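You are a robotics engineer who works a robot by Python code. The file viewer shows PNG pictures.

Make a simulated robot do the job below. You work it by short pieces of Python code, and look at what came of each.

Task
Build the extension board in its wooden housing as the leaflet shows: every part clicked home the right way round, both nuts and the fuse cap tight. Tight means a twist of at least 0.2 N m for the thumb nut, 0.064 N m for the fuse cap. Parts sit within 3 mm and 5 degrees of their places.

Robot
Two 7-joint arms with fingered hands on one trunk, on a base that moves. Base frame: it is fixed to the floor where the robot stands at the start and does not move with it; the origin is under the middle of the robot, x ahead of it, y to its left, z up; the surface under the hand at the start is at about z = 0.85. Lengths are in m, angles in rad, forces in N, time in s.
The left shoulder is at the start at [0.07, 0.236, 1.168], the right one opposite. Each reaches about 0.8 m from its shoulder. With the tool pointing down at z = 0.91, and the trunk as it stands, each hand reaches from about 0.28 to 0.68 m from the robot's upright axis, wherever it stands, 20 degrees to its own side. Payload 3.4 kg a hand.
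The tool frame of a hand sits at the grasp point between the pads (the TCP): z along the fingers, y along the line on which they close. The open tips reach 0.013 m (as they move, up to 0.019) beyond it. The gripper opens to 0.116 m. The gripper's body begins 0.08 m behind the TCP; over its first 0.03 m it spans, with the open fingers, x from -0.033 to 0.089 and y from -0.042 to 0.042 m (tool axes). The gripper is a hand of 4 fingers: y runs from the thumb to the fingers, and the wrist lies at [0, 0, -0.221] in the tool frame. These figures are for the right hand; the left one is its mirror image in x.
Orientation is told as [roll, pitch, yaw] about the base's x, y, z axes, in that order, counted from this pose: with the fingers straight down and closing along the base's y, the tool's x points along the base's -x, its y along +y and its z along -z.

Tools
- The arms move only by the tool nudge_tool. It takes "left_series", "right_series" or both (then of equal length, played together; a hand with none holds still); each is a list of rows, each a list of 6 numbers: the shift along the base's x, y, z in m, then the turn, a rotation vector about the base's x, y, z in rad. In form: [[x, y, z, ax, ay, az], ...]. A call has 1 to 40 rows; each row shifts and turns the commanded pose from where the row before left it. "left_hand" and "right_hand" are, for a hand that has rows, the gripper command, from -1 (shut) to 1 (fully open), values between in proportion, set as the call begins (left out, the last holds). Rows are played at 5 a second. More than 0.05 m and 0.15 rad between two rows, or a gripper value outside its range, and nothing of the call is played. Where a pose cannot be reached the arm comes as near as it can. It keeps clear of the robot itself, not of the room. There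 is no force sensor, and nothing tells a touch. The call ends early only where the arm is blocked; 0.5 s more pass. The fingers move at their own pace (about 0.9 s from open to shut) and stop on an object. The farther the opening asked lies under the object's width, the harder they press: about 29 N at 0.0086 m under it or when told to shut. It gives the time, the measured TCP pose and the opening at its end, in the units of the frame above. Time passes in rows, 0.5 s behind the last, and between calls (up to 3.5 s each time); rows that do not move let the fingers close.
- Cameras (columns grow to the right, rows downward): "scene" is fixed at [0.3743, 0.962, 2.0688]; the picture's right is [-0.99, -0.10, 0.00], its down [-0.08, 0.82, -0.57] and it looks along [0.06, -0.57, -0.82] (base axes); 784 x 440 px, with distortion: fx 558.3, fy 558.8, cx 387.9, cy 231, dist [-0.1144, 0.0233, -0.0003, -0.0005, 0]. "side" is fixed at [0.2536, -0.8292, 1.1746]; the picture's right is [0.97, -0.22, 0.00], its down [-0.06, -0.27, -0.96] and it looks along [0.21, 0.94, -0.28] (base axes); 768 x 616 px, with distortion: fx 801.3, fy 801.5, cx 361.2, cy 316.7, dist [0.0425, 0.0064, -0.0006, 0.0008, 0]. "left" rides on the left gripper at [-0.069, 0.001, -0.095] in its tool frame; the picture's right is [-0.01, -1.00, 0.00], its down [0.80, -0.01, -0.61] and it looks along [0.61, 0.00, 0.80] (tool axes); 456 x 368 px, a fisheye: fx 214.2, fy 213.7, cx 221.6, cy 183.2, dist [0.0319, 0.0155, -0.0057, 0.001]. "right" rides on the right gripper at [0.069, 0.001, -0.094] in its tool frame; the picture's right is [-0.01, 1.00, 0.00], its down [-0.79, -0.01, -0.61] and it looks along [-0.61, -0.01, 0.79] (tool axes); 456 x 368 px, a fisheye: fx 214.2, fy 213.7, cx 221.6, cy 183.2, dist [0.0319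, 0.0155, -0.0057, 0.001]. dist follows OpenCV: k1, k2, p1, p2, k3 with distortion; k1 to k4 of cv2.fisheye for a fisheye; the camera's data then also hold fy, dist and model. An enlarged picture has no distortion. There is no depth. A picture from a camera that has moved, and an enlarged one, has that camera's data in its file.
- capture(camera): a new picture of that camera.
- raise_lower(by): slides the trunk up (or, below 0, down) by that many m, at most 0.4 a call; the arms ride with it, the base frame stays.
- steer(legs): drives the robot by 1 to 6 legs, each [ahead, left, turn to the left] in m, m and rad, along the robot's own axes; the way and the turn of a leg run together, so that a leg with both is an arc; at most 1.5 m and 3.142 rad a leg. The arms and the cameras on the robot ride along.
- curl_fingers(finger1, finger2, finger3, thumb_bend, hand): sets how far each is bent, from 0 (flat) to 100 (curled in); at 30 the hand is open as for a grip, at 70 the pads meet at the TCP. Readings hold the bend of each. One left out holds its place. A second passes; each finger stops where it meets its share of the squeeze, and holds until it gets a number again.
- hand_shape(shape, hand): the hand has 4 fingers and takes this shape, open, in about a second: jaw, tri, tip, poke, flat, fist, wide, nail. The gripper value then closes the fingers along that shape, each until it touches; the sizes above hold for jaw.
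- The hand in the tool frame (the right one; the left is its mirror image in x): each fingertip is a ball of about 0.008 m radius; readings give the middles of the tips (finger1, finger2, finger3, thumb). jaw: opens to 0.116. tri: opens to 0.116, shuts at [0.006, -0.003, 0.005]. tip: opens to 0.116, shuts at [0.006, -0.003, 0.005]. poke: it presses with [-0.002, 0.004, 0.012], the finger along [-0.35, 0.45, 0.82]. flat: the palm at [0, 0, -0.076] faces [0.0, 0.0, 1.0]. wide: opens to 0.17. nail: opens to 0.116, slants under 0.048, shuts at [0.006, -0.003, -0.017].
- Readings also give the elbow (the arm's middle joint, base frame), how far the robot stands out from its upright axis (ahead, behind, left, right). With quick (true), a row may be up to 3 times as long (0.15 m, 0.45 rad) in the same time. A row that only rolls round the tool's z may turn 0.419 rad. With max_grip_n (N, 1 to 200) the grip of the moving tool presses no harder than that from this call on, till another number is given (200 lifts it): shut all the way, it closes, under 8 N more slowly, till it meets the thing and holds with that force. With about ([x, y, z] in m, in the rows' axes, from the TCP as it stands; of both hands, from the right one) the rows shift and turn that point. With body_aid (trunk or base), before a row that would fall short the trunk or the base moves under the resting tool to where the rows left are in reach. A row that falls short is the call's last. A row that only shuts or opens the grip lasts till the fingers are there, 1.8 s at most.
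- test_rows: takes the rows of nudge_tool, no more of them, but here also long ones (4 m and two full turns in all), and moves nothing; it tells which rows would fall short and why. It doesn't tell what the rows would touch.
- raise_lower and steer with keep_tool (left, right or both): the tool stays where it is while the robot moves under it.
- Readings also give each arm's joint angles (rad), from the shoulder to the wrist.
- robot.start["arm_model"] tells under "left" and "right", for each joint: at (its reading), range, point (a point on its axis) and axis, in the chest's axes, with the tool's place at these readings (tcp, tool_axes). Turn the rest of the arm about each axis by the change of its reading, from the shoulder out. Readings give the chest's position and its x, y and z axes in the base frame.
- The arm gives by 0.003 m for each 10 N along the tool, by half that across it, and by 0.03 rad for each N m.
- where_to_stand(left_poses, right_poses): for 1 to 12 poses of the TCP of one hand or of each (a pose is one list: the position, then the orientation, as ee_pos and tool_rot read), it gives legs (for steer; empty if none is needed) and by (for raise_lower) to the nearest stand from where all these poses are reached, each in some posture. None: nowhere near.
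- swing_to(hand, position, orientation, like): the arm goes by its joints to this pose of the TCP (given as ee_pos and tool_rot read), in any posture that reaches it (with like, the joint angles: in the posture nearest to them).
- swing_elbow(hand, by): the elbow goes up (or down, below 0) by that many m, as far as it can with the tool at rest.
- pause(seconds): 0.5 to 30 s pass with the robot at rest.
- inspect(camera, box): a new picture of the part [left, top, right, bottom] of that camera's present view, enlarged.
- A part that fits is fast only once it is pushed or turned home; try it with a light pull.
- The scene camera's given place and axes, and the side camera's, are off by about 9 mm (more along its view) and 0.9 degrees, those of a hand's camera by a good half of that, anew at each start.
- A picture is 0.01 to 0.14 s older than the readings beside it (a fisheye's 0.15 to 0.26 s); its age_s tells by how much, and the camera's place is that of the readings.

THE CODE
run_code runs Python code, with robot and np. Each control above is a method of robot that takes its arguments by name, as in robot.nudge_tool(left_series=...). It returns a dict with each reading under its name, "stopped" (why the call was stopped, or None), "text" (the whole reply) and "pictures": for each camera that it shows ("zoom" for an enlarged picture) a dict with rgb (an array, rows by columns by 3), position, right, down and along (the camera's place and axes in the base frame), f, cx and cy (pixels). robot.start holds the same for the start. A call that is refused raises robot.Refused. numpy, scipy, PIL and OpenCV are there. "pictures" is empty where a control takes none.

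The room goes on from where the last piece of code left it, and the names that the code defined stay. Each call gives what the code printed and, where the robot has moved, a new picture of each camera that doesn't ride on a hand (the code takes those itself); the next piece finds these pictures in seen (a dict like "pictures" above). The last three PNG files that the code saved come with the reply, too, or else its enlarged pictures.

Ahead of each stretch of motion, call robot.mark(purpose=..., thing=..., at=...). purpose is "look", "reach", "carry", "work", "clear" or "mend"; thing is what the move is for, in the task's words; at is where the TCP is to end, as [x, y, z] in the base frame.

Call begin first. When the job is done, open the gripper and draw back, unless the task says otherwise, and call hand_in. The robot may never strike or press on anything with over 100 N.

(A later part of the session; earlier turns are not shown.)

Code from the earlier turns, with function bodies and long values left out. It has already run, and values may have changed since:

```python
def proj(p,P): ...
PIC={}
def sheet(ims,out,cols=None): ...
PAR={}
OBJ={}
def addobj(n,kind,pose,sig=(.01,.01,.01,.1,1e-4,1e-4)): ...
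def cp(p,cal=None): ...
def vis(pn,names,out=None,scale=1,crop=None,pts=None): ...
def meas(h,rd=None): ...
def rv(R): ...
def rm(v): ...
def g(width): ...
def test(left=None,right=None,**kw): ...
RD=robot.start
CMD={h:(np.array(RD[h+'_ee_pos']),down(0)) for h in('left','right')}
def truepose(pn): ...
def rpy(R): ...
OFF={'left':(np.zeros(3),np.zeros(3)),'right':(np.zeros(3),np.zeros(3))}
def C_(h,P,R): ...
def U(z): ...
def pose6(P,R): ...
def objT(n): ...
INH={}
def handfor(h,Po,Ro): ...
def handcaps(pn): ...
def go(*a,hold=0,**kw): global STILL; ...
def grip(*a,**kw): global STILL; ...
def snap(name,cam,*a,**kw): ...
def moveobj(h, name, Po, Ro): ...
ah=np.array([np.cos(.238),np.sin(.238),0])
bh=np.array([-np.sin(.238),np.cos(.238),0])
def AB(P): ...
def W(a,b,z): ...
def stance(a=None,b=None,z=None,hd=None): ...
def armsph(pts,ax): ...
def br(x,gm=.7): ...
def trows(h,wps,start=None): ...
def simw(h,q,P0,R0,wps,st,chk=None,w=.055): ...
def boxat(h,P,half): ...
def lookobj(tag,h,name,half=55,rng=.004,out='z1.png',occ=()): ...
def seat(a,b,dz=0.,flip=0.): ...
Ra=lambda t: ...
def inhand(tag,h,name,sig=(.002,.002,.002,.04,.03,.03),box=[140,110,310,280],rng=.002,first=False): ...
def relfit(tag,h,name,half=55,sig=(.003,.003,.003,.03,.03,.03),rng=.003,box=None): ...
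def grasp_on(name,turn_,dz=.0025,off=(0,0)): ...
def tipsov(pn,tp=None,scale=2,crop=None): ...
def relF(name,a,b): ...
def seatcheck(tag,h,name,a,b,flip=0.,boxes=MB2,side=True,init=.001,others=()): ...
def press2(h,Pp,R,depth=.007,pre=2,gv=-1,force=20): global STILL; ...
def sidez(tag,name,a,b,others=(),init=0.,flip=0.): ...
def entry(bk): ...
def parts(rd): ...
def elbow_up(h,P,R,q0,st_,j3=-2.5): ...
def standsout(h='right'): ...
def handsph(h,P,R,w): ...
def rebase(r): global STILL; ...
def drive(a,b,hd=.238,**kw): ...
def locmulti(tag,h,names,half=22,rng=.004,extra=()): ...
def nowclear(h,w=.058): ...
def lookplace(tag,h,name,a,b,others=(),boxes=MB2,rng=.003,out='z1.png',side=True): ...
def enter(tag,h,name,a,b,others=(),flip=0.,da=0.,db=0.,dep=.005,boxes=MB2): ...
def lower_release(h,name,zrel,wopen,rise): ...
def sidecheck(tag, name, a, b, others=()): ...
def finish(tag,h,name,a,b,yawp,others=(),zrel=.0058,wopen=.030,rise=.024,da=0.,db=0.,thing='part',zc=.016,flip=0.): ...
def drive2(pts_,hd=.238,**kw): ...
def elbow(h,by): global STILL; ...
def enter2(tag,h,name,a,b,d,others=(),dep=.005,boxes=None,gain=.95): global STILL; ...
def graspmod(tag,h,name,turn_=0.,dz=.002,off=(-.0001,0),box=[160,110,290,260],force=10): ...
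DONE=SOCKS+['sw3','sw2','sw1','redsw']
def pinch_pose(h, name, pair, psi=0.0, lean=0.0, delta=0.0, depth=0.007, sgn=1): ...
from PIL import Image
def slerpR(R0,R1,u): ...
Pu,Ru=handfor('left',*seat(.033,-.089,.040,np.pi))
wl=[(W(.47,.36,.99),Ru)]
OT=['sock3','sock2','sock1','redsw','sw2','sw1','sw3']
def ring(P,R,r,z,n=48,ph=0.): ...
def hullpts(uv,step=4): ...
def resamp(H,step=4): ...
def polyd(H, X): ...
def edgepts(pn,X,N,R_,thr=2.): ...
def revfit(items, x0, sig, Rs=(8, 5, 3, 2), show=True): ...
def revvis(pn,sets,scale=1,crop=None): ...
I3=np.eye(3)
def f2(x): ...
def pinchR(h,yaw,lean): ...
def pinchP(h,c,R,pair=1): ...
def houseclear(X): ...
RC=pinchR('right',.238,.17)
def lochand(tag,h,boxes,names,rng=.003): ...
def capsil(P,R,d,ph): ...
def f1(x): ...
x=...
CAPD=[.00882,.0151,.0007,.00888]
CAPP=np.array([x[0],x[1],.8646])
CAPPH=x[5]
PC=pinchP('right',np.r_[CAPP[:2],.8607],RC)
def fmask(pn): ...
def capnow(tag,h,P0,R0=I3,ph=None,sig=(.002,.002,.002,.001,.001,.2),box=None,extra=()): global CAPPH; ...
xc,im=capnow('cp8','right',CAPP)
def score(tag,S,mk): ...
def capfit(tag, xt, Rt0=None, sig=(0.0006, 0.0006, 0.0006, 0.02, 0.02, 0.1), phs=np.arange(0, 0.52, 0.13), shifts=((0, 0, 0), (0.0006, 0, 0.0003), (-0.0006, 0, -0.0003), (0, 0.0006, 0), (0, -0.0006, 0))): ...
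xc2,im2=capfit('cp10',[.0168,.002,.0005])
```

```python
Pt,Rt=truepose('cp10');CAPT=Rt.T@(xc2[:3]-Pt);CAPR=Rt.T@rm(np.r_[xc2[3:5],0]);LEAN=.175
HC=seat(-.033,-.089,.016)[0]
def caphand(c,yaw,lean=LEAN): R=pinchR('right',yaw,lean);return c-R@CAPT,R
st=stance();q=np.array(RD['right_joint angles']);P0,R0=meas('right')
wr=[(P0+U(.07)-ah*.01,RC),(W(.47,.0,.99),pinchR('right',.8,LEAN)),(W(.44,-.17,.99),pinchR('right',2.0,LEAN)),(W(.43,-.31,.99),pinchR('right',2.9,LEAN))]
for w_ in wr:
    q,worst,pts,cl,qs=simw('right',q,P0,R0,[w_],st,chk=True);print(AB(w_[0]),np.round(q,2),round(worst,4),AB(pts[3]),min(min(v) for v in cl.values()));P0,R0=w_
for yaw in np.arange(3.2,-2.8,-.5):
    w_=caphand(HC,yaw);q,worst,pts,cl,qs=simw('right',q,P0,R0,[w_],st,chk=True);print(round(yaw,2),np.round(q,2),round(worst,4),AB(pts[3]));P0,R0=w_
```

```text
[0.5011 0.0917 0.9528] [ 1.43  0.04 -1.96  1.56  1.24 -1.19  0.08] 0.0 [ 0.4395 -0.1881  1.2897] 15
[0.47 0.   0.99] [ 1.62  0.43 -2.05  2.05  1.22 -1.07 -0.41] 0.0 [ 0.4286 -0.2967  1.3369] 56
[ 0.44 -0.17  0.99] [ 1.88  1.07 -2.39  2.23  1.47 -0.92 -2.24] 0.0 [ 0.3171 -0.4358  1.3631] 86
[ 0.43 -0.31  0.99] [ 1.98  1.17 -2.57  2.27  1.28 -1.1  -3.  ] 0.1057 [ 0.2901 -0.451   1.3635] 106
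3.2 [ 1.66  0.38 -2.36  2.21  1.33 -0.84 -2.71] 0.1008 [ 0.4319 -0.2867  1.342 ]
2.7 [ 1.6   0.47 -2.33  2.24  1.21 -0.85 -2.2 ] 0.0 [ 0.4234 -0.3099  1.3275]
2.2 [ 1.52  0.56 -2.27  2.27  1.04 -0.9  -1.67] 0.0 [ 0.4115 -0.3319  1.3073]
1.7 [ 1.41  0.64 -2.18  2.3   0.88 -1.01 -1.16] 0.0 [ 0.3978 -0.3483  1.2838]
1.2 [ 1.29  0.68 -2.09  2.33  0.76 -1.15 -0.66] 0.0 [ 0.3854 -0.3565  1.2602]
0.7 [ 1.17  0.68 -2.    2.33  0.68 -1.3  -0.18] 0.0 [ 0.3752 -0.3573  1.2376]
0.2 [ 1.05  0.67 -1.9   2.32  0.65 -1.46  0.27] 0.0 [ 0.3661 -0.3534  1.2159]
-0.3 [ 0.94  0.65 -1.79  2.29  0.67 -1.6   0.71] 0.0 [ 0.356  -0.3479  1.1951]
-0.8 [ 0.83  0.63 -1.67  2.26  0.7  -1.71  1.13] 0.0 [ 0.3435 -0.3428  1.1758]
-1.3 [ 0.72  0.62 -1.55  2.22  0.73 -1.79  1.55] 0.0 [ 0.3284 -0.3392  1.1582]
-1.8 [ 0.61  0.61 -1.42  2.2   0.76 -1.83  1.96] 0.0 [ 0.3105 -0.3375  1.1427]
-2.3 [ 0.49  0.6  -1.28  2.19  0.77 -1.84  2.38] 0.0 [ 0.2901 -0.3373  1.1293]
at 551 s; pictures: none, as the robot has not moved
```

```python
wr=[(meas('right')[0]*0+CMD['right'][0]+OFF['right'][0]+U(.075)-ah*.008,RC),(W(.47,.0,.99),pinchR('right',.7,LEAN)),(W(.44,-.17,.99),pinchR('right',1.6,LEAN)),(W(.43,-.31,.99),pinchR('right',2.25,LEAN))]
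go(right=[C_('right',*w_) for w_ in wr],v=.028,blend=.02)
print(RD['right_fingertips'])
Pu,Ru=handfor('left',*seat(.033,-.089,.043,np.pi))
wl=[(W(.425,.12,.995),Ru),(Pu+U(.028)+bh*.015,Ru),(Pu,Ru)]
st=stance();q=np.array(RD['left_joint angles']);P0,R0=meas('left')
for w_ in wl:
    q,worst,pts,cl,qs=simw('left',q,P0,R0,[w_],st,chk=True);print(AB(w_[0]),np.round(q,2),round(worst,4),AB(pts[3]),min(min(v) for v in cl.values()));P0,R0=w_
assert worst<.001
robot.mark(purpose="carry",thing="USB unit",at=[float(x) for x in Pu-U(.03)])
go(left=[C_('left',*w_) for w_ in wl],v=.028,hold=3,blend=.02)
snap('ub0','left');Image.fromarray(PIC['ub0']['rgb']).resize((912,736)).save('z2.png')
OT=DONE[:]
UB=[[160,90,290,220],[150,20,300,150],[160,190,290,300],[250,30,400,200],[60,30,200,200]]
d,e=lookplace('ub1','left','usb',.033,-.089,others=OT,boxes=UB,rng=.006)
```

```text
NOTE right hand out of reach, approached as far as the arm can row 20 (row 20: joint 7 at its end (1 is at the shoulder); short by 0.007 m and 0.035 rad)
  right t=556.0 [ 0.4908 -0.1908  0.9921] [-0.008 -0.179  2.221] w 0.0075 meas-cmd [0. 0. 0.] [0. 0. 0.]
    q [ 1.72  1.56 -2.14  2.14  1.52 -1.17 -3.  ] elb [0.3031, -0.4199, 1.3239]
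time: 556.0
left_ee_pos: [0.3707, 0.4576, 0.9893]
left_tool_rot: [0.007, 0.11, 1.81]
left_width: 0.0268
left_shape: jaw
left_bend: [57.0, 71.0, 72.0, 56.0]
left_fingertips: [[-0.0192, 0.0281, 0.0043], [0.0191, 0.0049, 0.0027], [0.0183, -0.0049, 0.0036], [-0.0192, -0.0283, 0.0036]]
left_joint angles: [0.815, 1.442, -1.19, 2.066, -1.735, 1.23, 0.613]
left_elbow: [0.0892, 0.5693, 1.3004]
right_ee_pos: [0.4908, -0.1908, 0.9921]
right_tool_rot: [-0.008, -0.179, 2.221]
right_width: 0.0075
right_shape: jaw
right_bend: [65.0, 71.0, 72.0, 67.0]
right_fingertips: [[0.02, 0.0161, 0.0039], [-0.0196, 0.0068, 0.0038], [-0.019, -0.0041, 0.0045], [0.019, -0.0119, 0.0045]]
right_joint angles: [1.716, 1.562, -2.145, 2.136, 1.52, -1.171, -3.004]
right_elbow: [0.3031, -0.4199, 1.3239]
right hand out of reach, approached as far as the arm can: row 20 (row 20: joint 7 at its end (1 is at the shoulder); short by 0.007 m and 0.035 rad)
right joints allow a turn about the tool's z of: [5.934, 0.0]
trunk travel left (down, up): [-0.845, 0.095]
robot x, y, heading: [0.0886, 0.0529, 0.239]
stands out: [0.434, 0.263, 0.57, 0.573]
chest position: [0.0893, 0.0521, 1.3355]
chest axes: [[0.9713, 0.238, -0.0017], [-0.238, 0.9713, 0.0], [0.0016, 0.0004, 1.0]]
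Traceback (most recent call last):
  File "code235", line 2, in <module>
    go(right=[C_('right',*w_) for w_ in wr],v=.028,blend=.02)
    ~~^^^^^^^^^^^^^^^^^^^^^^^^^^^^^^^^^^^^^^^^^^^^^^^^^^^^^^^
  File "code59", line 9, in go
    r=_go0(*a,hold=hold,**kw);STILL=hold>=2;return r
RuntimeError: stopped
at 556 s; pictures: scene, side
```

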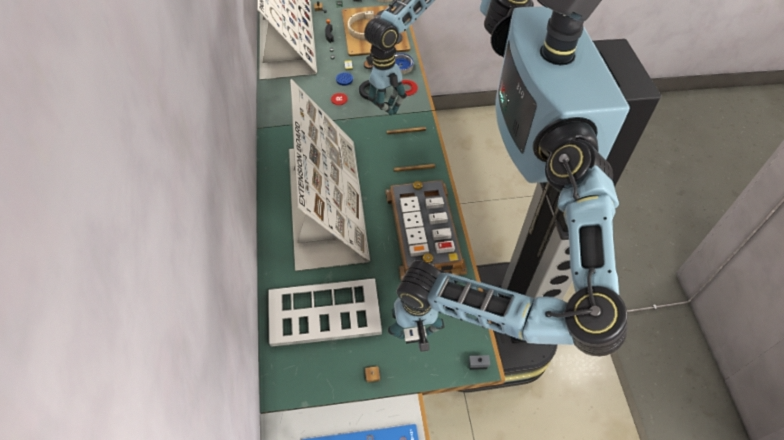

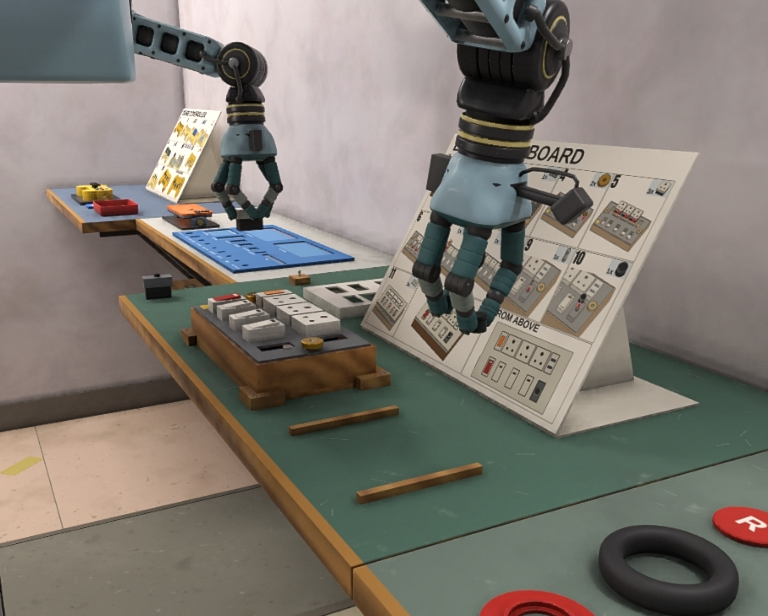

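```python
OFF['right']=(np.zeros(3),np.zeros(3))
Pu,Ru=handfor('left',*seat(.033,-.089,.043,np.pi))
wl=[(W(.425,.12,.995),Ru),(Pu+U(.028)+bh*.015,Ru),(Pu,Ru)]
st=stance();q=np.array(RD['left_joint angles']);P0,R0=meas('left')
for w_ in wl:
    q,worst,pts,cl,qs=simw('left',q,P0,R0,[w_],st,chk=True);print(AB(w_[0]),np.round(q,2),round(worst,4),AB(pts[3]),min(min(v) for v in cl.values()));P0,R0=w_
t=test(left=[C_('left',*w_) for w_ in wl],v=.028);assert 'every row is in reach' in t
robot.mark(purpose="carry",thing="USB unit",at=[float(x) for x in Pu-U(.03)])
go(left=[C_('left',*w_) for w_ in wl],v=.028,hold=3,blend=.02)
snap('ub0','left');Image.fromarray(PIC['ub0']['rgb']).resize((912,736)).save('z2.png')
OT=DONE[:]
UB=[[160,90,290,220],[150,20,300,150],[160,190,290,300],[250,30,400,200],[60,30,200,200]]
d,e=lookplace('ub1','left','usb',.033,-.089,others=OT,boxes=UB,rng=.006)
```

```text
[0.425 0.12  0.995] [ 0.87  0.76 -1.31  2.21 -2.08  1.57  1.36] 0.0 [0.3381 0.4323 1.2026] 124
[ 0.413  -0.0611  0.982 ] [ 0.91  0.09 -1.43  1.75 -2.2   1.64  1.56] 0.0 [0.3865 0.2617 1.1711] 125
[ 0.413  -0.0761  0.954 ] [ 0.88  0.04 -1.47  1.64 -2.24  1.57  1.53] 0.0 [0.3805 0.2476 1.1643] 115
19 rows: every row is in reach
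left fingertips at the last pose, as now bent (base frame): [[0.385, 0.034, 0.947], [0.417, 0.003, 0.952], [0.426, 0.005, 0.951], [0.44, 0.047, 0.947]]
  left t=561.2 [0.417  0.0228 0.952 ] [0.007 0.11  1.81 ] w 0.0269 meas-cmd [-1.1 -0.3  3.2] [-8.2 -7.6 11.5]
    q [ 0.87  0.05 -1.48  1.67 -2.25  1.56  1.55] elb [0.3082, 0.3361, 1.1614]
 fit [0.44 0.29 0.23 0.09 0.23 0.18 0.08 0.53 0.14 0.19]
 true left [0.4167 0.0194 0.9537] [0.0055 0.1152 1.8091] true-cmd [-1.41 -3.67  4.93] [-12.9 -10.2  10.7]
ub1a/usb n142 0.18; ub1b/usb n77 0.21
 in hand [-19.28  -0.53  -3.37] [   93.9     4.  -1573.9]
  usb in housing frame mm [ 29.67 -90.9   60.33] rot mrad [   21.3    -1.9 -3138.5] +- [0.05 0.06 0.1  2.05 1.37 2.55]
  usb foot vs window mm [-3.32 -3.93 22.45] rot [21.3 -1.9  0.3]  head above seat 42.34
at 561 s; pictures: scene, side, z2.png, z1.png
```

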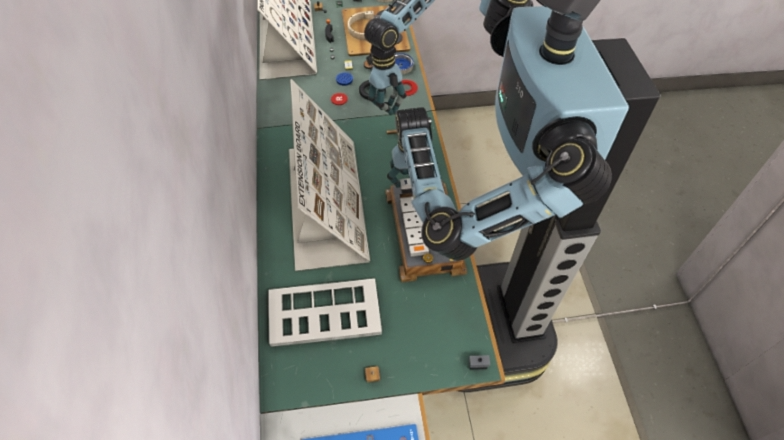

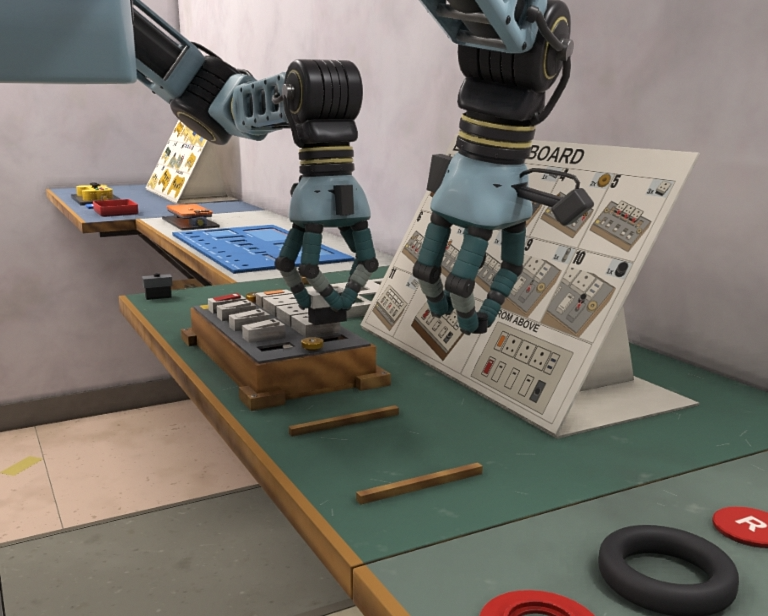

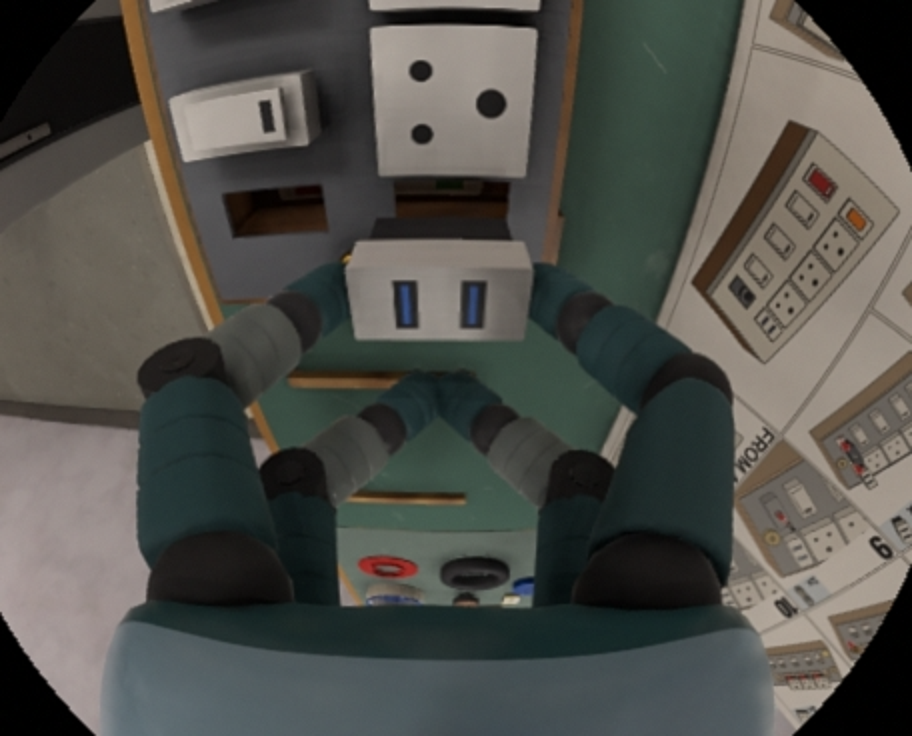

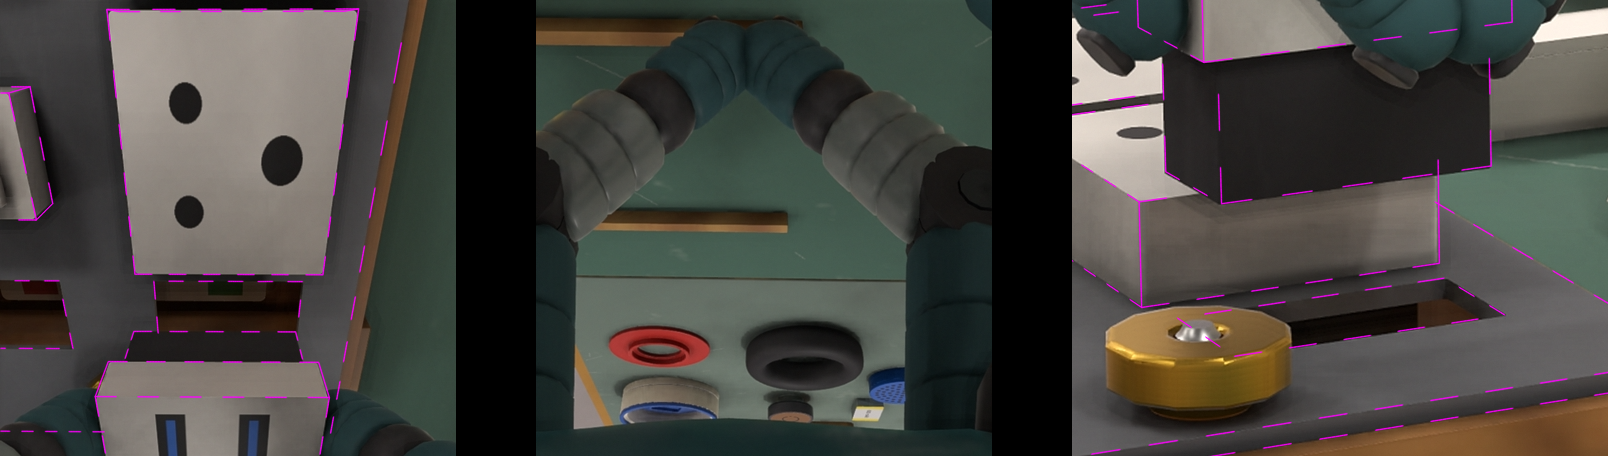

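```python
UB=[[160,90,290,220],[170,20,290,140],[60,10,200,150]]
go(left=[moveobj('left','usb',*seat(.033,-.089,.0228,np.pi))],v=.007,hold=3)
d,e=lookplace('ub2','left','usb',.033,-.089,others=OT,boxes=UB,rng=.002)
sidecheck('ub2s','usb',.033,-.089,others=OT)
```

```text
left t=562.8 [0.4189 0.0261 0.9332] [0.007 0.086 1.81 ] w 0.0269 meas-cmd [-1.6 -1.   4.3] [-5.9 -5.3 11.7]
    q [ 0.86  0.05 -1.5   1.62 -2.27  1.53  1.52] elb [0.3062, 0.3338, 1.1575]
 fit [0.92 0.54 0.37 0.38 0.19 0.23 0.41 0.58]
 true left [0.4186 0.0239 0.9327] [0.0084 0.0789 1.8101] true-cmd [-1.94 -3.19  3.81] [ 0.6 -2.4 11.8]
ub2a/usb n138 0.49; ub2b/usb n86 0.39
 in hand [-19.25  -0.55  -3.33] [   99.6     2.6 -1573.9]
  usb in housing frame mm [ 32.53 -87.06  40.  ] rot mrad [  -20.7    -6.1 -3137.6] +- [0.05 0.06 0.11 2.03 1.45 2.81]
  usb foot vs window mm [-0.6   1.37  2.11] rot [-20.7  -6.1   1.2]  head above seat 22.01
  side cam foot [-0.96  1.3   2.7 ] frame shift [ 0.32 -0.03 -0.07]
at 563 s; pictures: scene, side, z1.png
```

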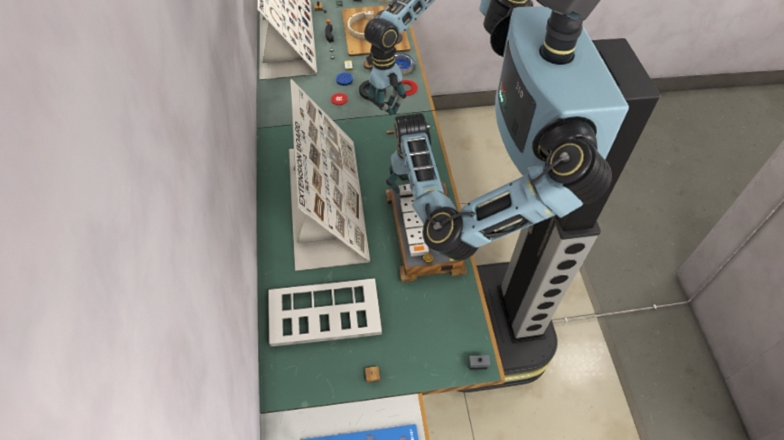

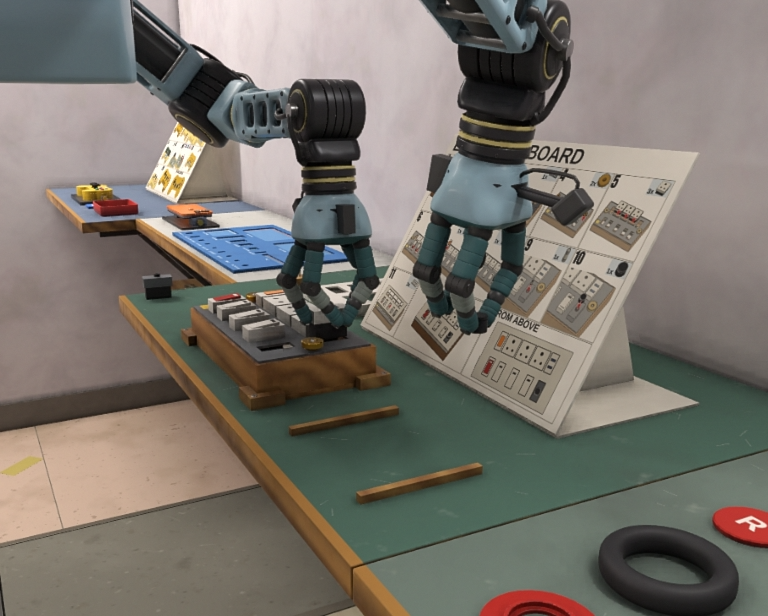

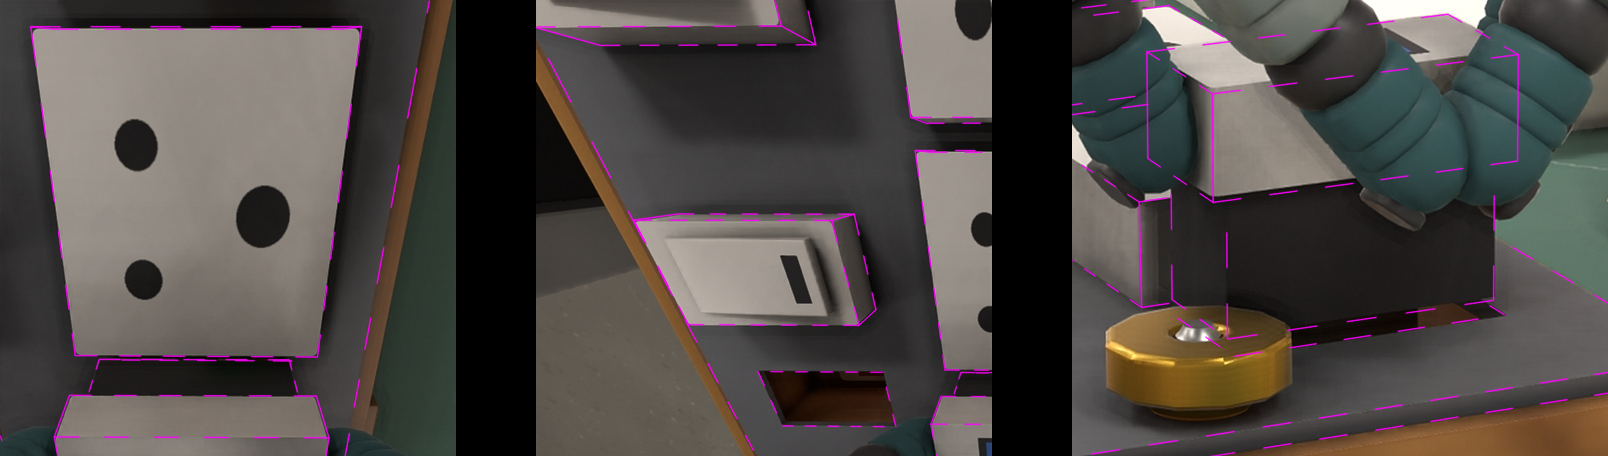

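```python
d,e=lookplace('ub3','left','usb',.033,-.089,others=OT,boxes=UB,rng=.002)
x=sidecheck('ub3s','usb',.033,-.089,others=OT)
sheet([vis('ub3a',['usb','f5']+OT),vis('ub3b',['usb','f5']+OT),vis('ub3s',['usb_s','f5s'],crop=(116,80,652,536))],'z1.png')
```

```text
fit [0.39 0.38 0.32 0.19 0.22 0.28 0.28 0.19 0.57]
 true left [0.4183 0.0242 0.9336] [0.0038 0.0909 1.8094] true-cmd [-2.16 -2.88  4.73] [-10.   -9.6  11.4]
ub3a/usb n144 0.54; ub3b/usb n87 0.43
 in hand [-19.25  -0.5   -3.32] [  101.1     1.5 -1573.3]
  usb in housing frame mm [ 32.34 -86.69  40.68] rot mrad [  -10.2    -2.5 -3138.8] +- [0.04 0.06 0.11 2.06 1.4  2.79]
  usb foot vs window mm [-0.66  1.37  2.79] rot [-10.2  -2.5   0.1]  head above seat 22.68
  side cam foot [-0.94  1.25  2.61] frame shift [ 0.32 -0.03 -0.07]
at 563 s; pictures: z1.png
```

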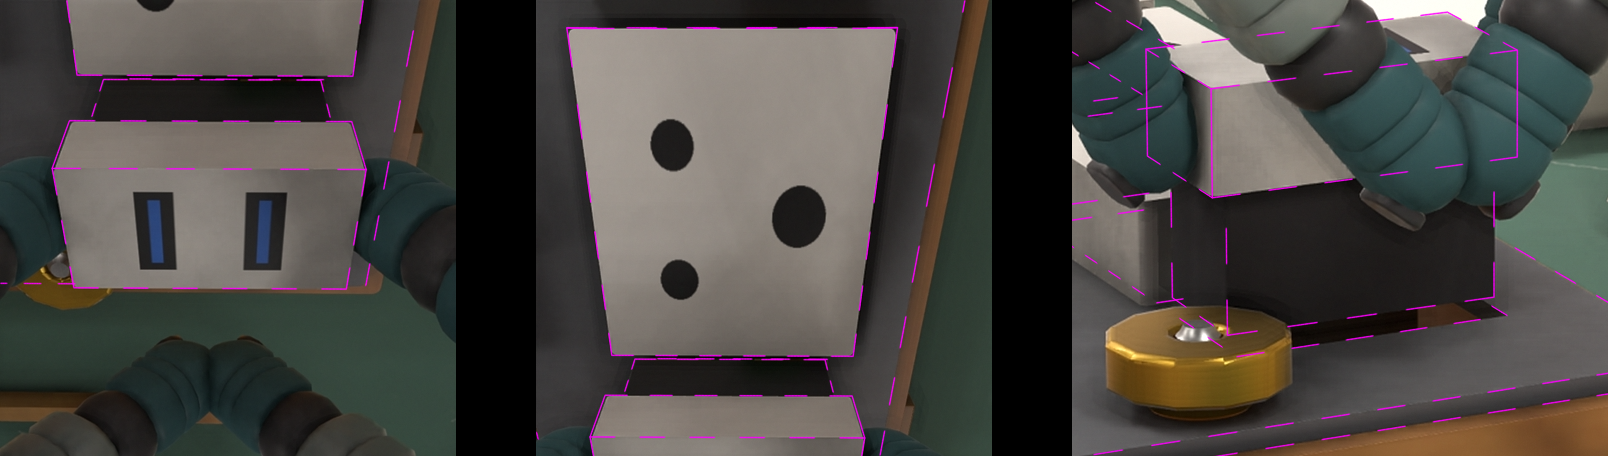

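```python
ok=enter2('ub4','left','usb',.033,-.089,np.array([-.00075,.00135,0]),others=OT,dep=.0055,boxes=UB);print(ok)
x=sidecheck('ub4s','usb',.033,-.089,others=OT)
```

```text
left t=564.4 [0.421  0.0255 0.9287] [0.007 0.086 1.81 ] w 0.0268 meas-cmd [-0.5 -0.5  5.3] [-5.9 -5.3 11.7]
 fit [0.2  0.28 0.07 0.26 0.23 0.42 0.2  0.34]
 true left [0.4197 0.0232 0.9289] [0.0058 0.0894 1.81  ] true-cmd [-1.76 -2.79  5.53] [-9.  -7.3 11.9]
ub4a/usb n143 0.41; ub4b/usb n81 0.41
 in hand [-19.22  -0.44  -3.31] [  102.      1.3 -1573.1]
  usb in housing frame mm [ 33.4  -88.01  36.  ] rot mrad [  -12.6    -4.7 -3138.5] +- [0.05 0.06 0.11 2.04 1.33 2.77]
  usb foot vs window mm [ 0.33  0.13 -1.89] rot [-12.6  -4.7   0.3]  head above seat 18.01
False
  side cam foot [ 0.24  0.25 -2.26] frame shift [ 0.35 -0.04 -0.12]
at 564 s; pictures: scene, side, z1.png
```

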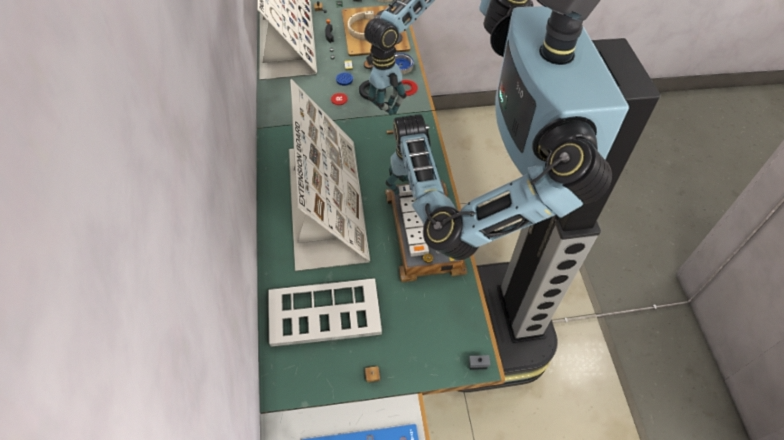

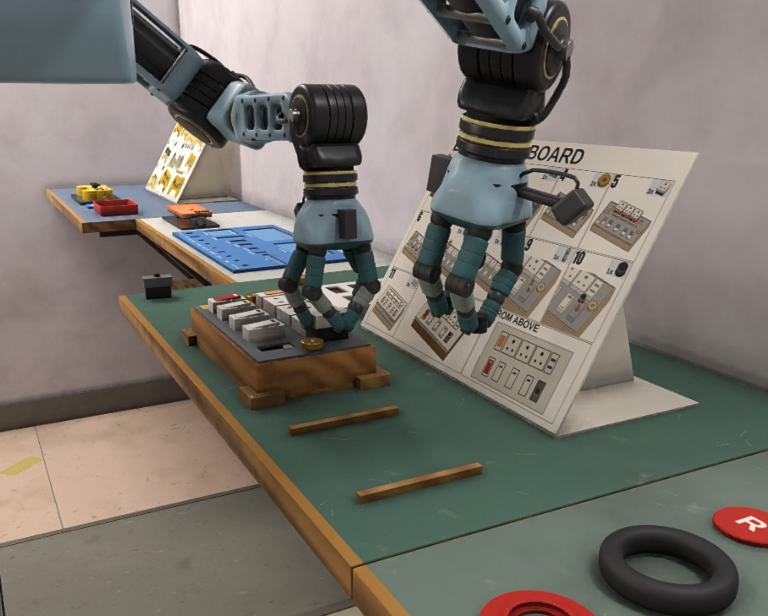

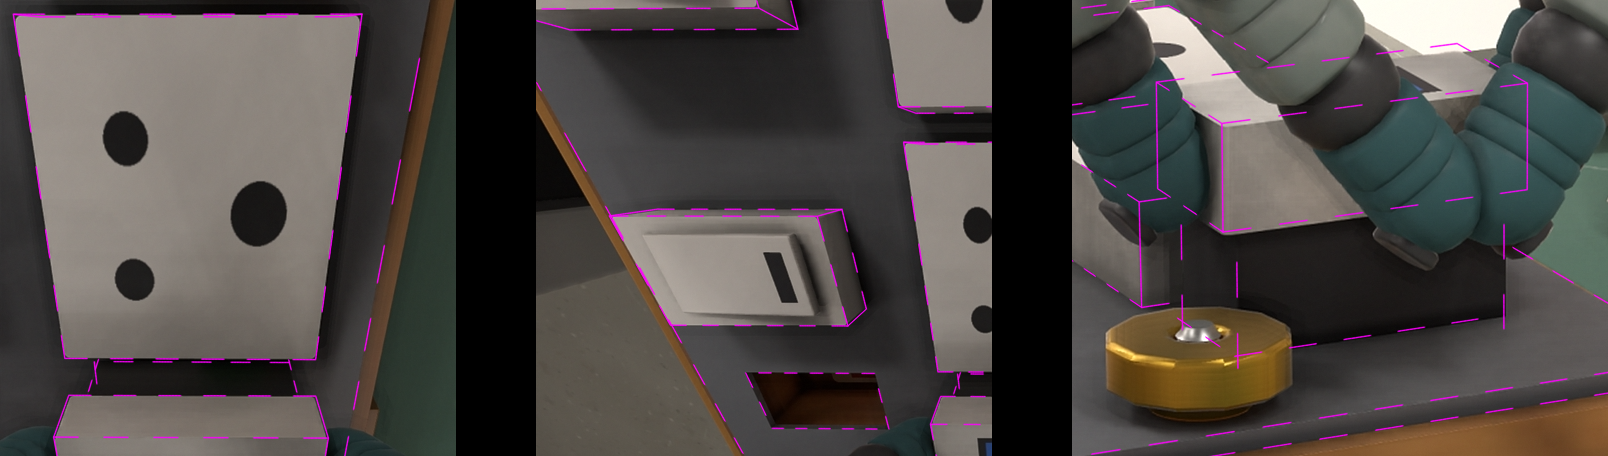

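```python
h='left';z0=objT('usb')[0][2]-.9125
go(left=[(CMD[h][0]-U(z0-.012)-ah*.0003,None)],v=.004)
robot.mark(purpose="work",thing="USB unit",at=[float(x) for x in seat(.033,-.106,.018)[0]])
grip(h,g(.053));INH[h]=None
go(left=[(CMD[h][0]+U(.016),None)],v=.012)
sidez('ub5','usb',.033,-.089,others=OT,init=.0013,flip=np.pi);vis('ub5',['usb_s','f5'],'z1.png');print(RD['left_fingertips'])
z=objT('usb_s')[0][2]-.9125
if .0005<z<.0022:
    Rt=rm(OFF[h][1])@CMD[h][1];c=seat(.033,-.089,.0012+.0098)[0];Pp=c-Rt@np.array([-.019,0,.0045]);print(AB(Pp),AB(CMD[h][0]+OFF[h][0]))
    press2(h,Pp,Rt,depth=.0105,pre=3)
    sidez('ub6','usb',.033,-.089,others=OT,flip=np.pi);vis('ub6',['usb_s','f5'],'z2.png');print(RD['left_fingertips'])
```

```text
left t=565.3 [0.42   0.0249 0.9231] [0.007 0.086 1.81 ] w 0.0268 meas-cmd [-1.2 -1.   5.7] [-5.9 -5.3 11.7]
    q [ 0.85  0.04 -1.52  1.59 -2.28  1.51  1.51] elb [0.3051, 0.3293, 1.1565]
  left t=566.6 [0.4202 0.025  0.923 ] [0.007 0.086 1.81 ] w 0.0528 meas-cmd [-1.  -0.9  5.6] [-5.9 -5.3 11.7]
  left t=567.9 [0.4199 0.0255 0.9371] [0.007 0.086 1.81 ] w 0.0528 meas-cmd [-1.3 -0.4  3.7] [-5.9 -5.3 11.7]
    q [ 0.87  0.04 -1.5   1.62 -2.26  1.54  1.52] elb [0.3082, 0.3339, 1.1589]
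  usb_s foot vs window mm [  0.22   0.01 -18.78] rot [-0.8  0.9 -3.3]  head above seat 1.12
[[-0.0192, 0.0349, 0.0045], [0.0192, 0.034, 0.0047], [0.0182, -0.0343, 0.005], [-0.0186, -0.0352, 0.0059]]
[ 0.4134 -0.0752  0.9297] [ 0.4131 -0.0764  0.9389]
  left t=571.6 [0.4191 0.026  0.9283] [0.007 0.08  1.808] w 0.0 meas-cmd [-2.1 -1.2 14.7] [-0.1 -4.   9.7]
  TCP over contact mm -1.4, force about 30 N
  usb_s foot vs window mm [  0.48  -0.04 -19.92] rot [  1.1   6.8 -10. ]  head above seat -0.02
[[-0.0184, 0.0062, 0.0037], [0.0192, 0.0061, 0.0057], [0.0188, -0.0043, 0.0041], [-0.0193, -0.0032, 0.0035]]
at 572 s; pictures: scene, side, z1.png, z2.png
```

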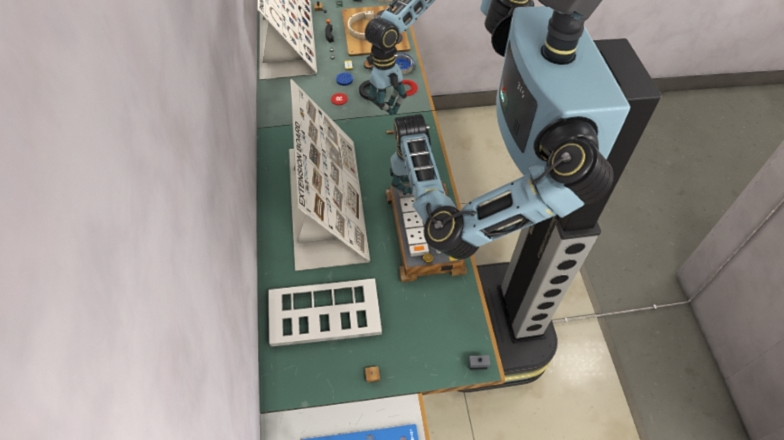

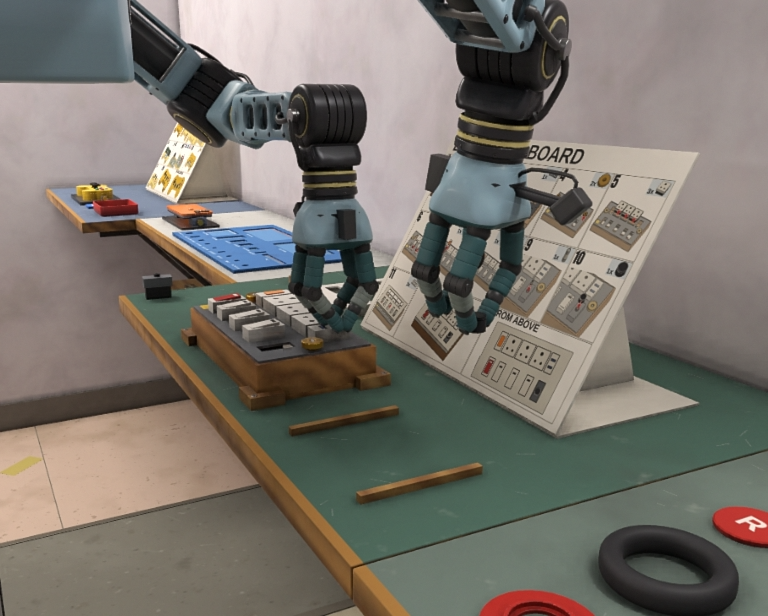

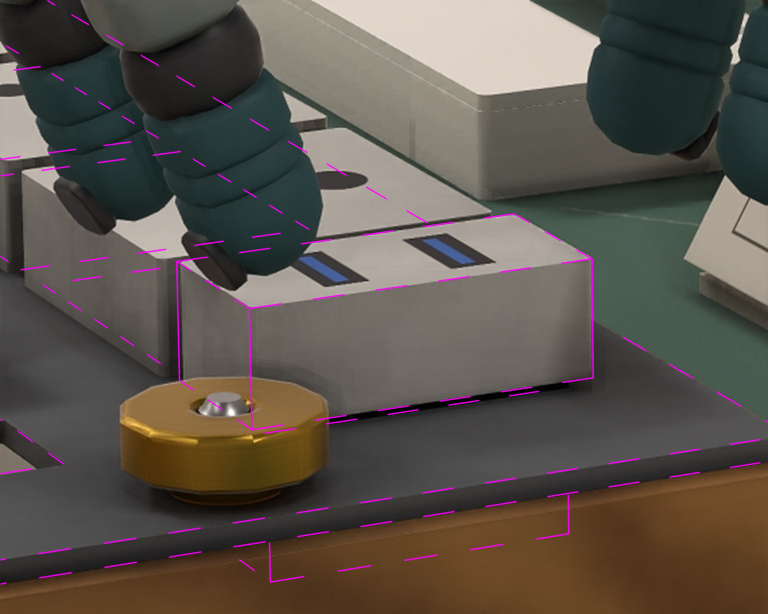

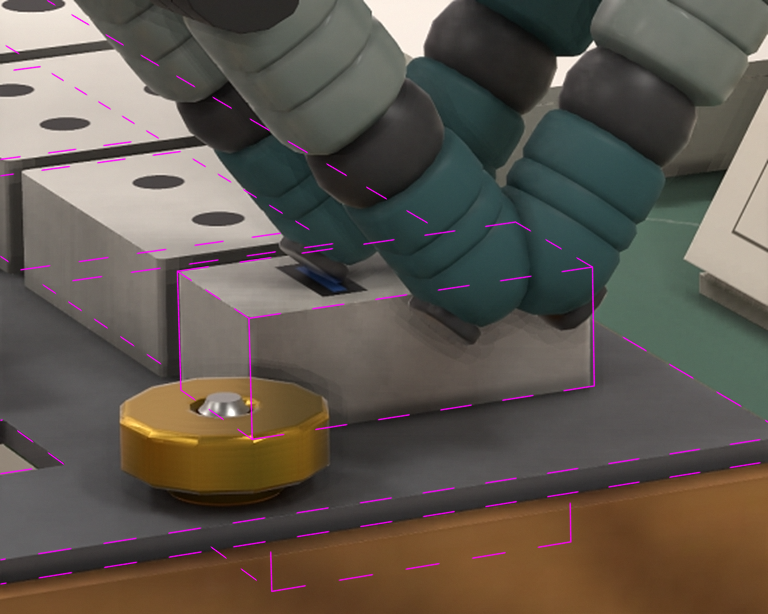

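```python
addobj('usb',OBJ['usb'],pose6(*seat(.033,-.089,0,np.pi)),(.0003,.0003,.0002,.005,.001,.001))
print(PAR['P:holder'],AB(PAR['P:holder'][:3]))
for sg in (1,-1):
    P,R=pinch_pose('left','holder',1,lean=-.095,depth=.0075,sgn=sg);print(sg,AB(P),rpy(R),[(P+R@np.array([x,0,.0045]))[2].round(4) for x in(-.019,.019)])
    if abs(rpy(R)[2]-1.7)<.5: SG=sg;PH,RH=P,R
P0=CMD['left'][0]+OFF['left'][0];R0=rm(OFF['left'][1])@CMD['left'][1]
wl=[(P0+U(.06),R0),(W(.39,.12,.985),R0),(PH+U(.085)-bh*.04,RH),(PH+U(.04),RH)]
t=test(left=[C_('left',*w_) for w_ in wl],v=.035);assert 'every row is in reach' in t
t=test(left=[C_('left',*w_) for w_ in wl+[(PH,RH)]],v=.035);assert 'every row is in reach' in t
robot.mark(purpose="reach",thing="fuse holder",at=[float(x) for x in PH])
go(left=[C_('left',*wl[0])],v=.025)
go(left=[C_('left',*w_) for w_ in wl[1:]],lg=g(.058),v=.035,hold=3,blend=.025)
sidez('ub7','usb',.033,-.089,others=OT,flip=np.pi);DONE.append('usb')
i0=relfit('ho1','left','holder',half=55,sig=(.004,.004,.003,.03,.01,.01),rng=.005)
snap('ho0','left');sheet([i0,PIC['ho0']['rgb'],vis('ub7',['usb_s','f5'],crop=(116,80,652,536))],'z1.png')
```

```text
[ 0.2139  0.4819  0.8844 -3.0114  0.     -0.    ] [0.3214 0.4179 0.8844]
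1 [0.3234 0.4363 0.8832] [-0.      0.095  -1.4406] [np.float64(0.8769), np.float64(0.8805)]
-1 [0.3194 0.3995 0.8832] [0.     0.095  1.7009] [np.float64(0.8769), np.float64(0.8805)]
19 rows: left hand would fall short: row 13 (row 13: joint 4 at its end (1 is at the shoulder); short by 0.011 m and 0.0 rad; another posture of the arm reaches the last pose; with body_aid the robot looks for a place from which the rows are in reach)
left fingertips at the last pose, as now bent (base frame): [[0.208, 0.483, 0.916], [0.213, 0.446, 0.919], [0.223, 0.447, 0.92], [0.217, 0.484, 0.916]]
Traceback (most recent call last):
  File "code241", line 8, in <module>
    t=test(left=[C_('left',*w_) for w_ in wl],v=.035);assert 'every row is in reach' in t
                                                             ^^^^^^^^^^^^^^^^^^^^^^^^^^^^
AssertionError
at 572 s; pictures: scene, side
```

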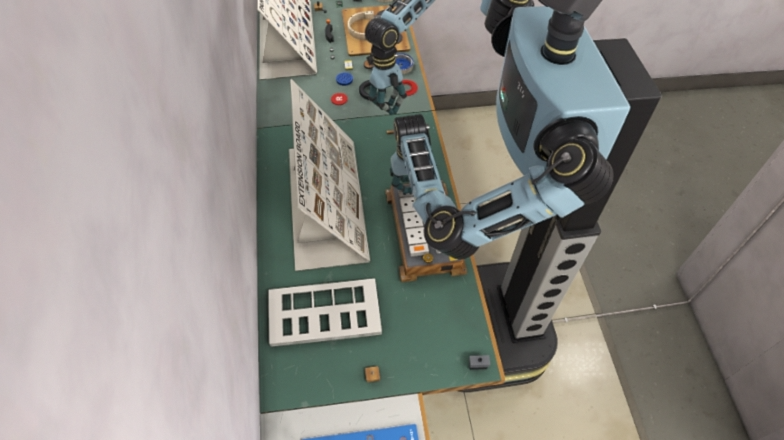

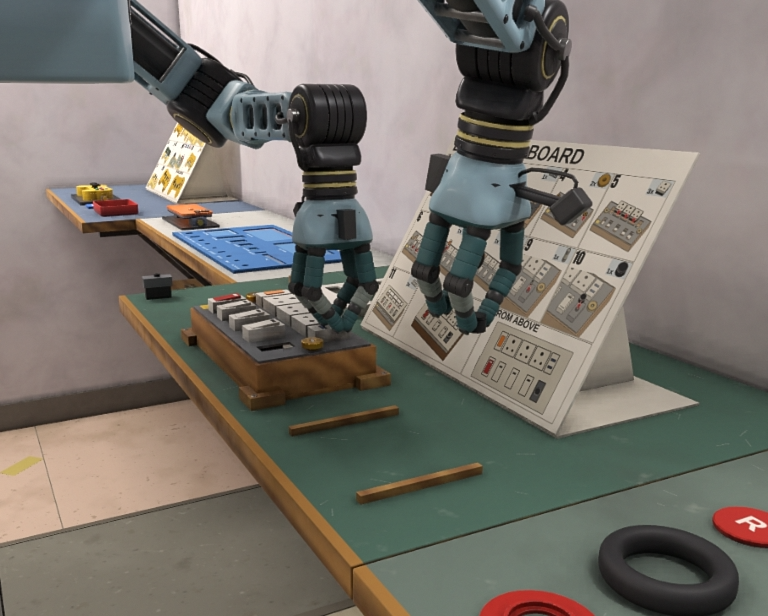

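```python
wl=[(P0+U(.052),R0),(W(.415,.12,.975),R0),(W(.385,.31,.95),RH),(PH+U(.035),RH)]
st=stance();q=np.array(RD['left_joint angles']);Pq,Rq=meas('left')
for w_ in wl+[(PH,RH)]:
    q,worst,pts,cl,qs=simw('left',q,Pq,Rq,[w_],st,chk=True);print(AB(w_[0]),np.round(q,2),round(qs[:,3].max(),2),round(worst,4),AB(pts[3]));Pq,Rq=w_
t=test(left=[C_('left',*w_) for w_ in wl+[(PH,RH)]],v=.035);assert 'every row is in reach' in t
robot.mark(purpose="reach",thing="fuse holder",at=[float(x) for x in PH])
go(left=[C_('left',*wl[0])],v=.025)
go(left=[C_('left',*w_) for w_ in wl[1:]],lg=g(.058),v=.035,hold=3,blend=.025)
sidez('ub7','usb',.033,-.089,others=OT,flip=np.pi);DONE.append('usb')
i0=relfit('ho1','left','holder',half=55,sig=(.004,.004,.003,.03,.01,.01),rng=.005)
snap('ho0','left');sheet([i0,PIC['ho0']['rgb'],vis('ub7',['usb_s','f5'],crop=(116,80,652,536))],'z1.png')
```

```text
[ 0.4134 -0.0752  0.9712] [ 0.91  0.05 -1.45  1.68 -2.22  1.61  1.55] 1.68 0.0 [0.3846 0.2471 1.1698]
[0.415 0.12  0.975] [ 0.85  0.77 -1.37  2.21 -2.14  1.52  1.37] 2.21 0.0 [0.3326 0.4328 1.1995]
[0.385 0.31  0.95 ] [ 0.73  1.5  -1.38  2.32 -2.    1.09  0.78] 2.34 0.0 [0.2024 0.5326 1.3047]
[0.3194 0.3995 0.9182] [ 0.61  1.79 -1.52  2.27 -1.98  0.74  0.52] 2.32 0.0 [0.1497 0.535  1.3626]
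[0.3194 0.3995 0.8832] [ 0.58  1.68 -1.56  2.17 -2.06  0.69  0.56] 2.24 0.0 [0.1654 0.5368 1.338 ]
19 rows: every row is in reach
left fingertips at the last pose, as now bent (base frame): [[0.209, 0.483, 0.876], [0.214, 0.446, 0.879], [0.223, 0.447, 0.88], [0.218, 0.484, 0.876]]
  left t=573.1 [0.4206 0.0257 0.9704] [0.007 0.087 1.81 ] w 0.0 meas-cmd [-0.6 -1.5  4.8] [-6.9 -5.6 11.7]
    q [ 0.91  0.05 -1.46  1.69 -2.22  1.62  1.56] elb [0.3153, 0.3376, 1.1684]
  left t=577.8 [0.2166 0.4654 0.9166] [0.    0.094 1.705] w 0.058 meas-cmd [-1.4 -1.   4. ] [-8.  -7.2 15.9]
    q [ 0.56  1.79 -1.48  2.28 -2.    0.73  0.54] elb [0.0195, 0.5561, 1.3626]
  usb_s foot vs window mm [  0.01   0.08 -19.94] rot [-0.   1.3 -4. ]  head above seat -0.04
ho1/holder n136 0.16
 true left [0.2167 0.4651 0.9179] [-0.0018  0.0958  1.7041] true-cmd [-1.32 -1.28  5.25] [-9.5 -9.2 15.2]
 obj in tool [-20.51   0.77  31.16] [ -97.3    1.9 1566.7]
at 578 s; pictures: scene, side, z1.png
```

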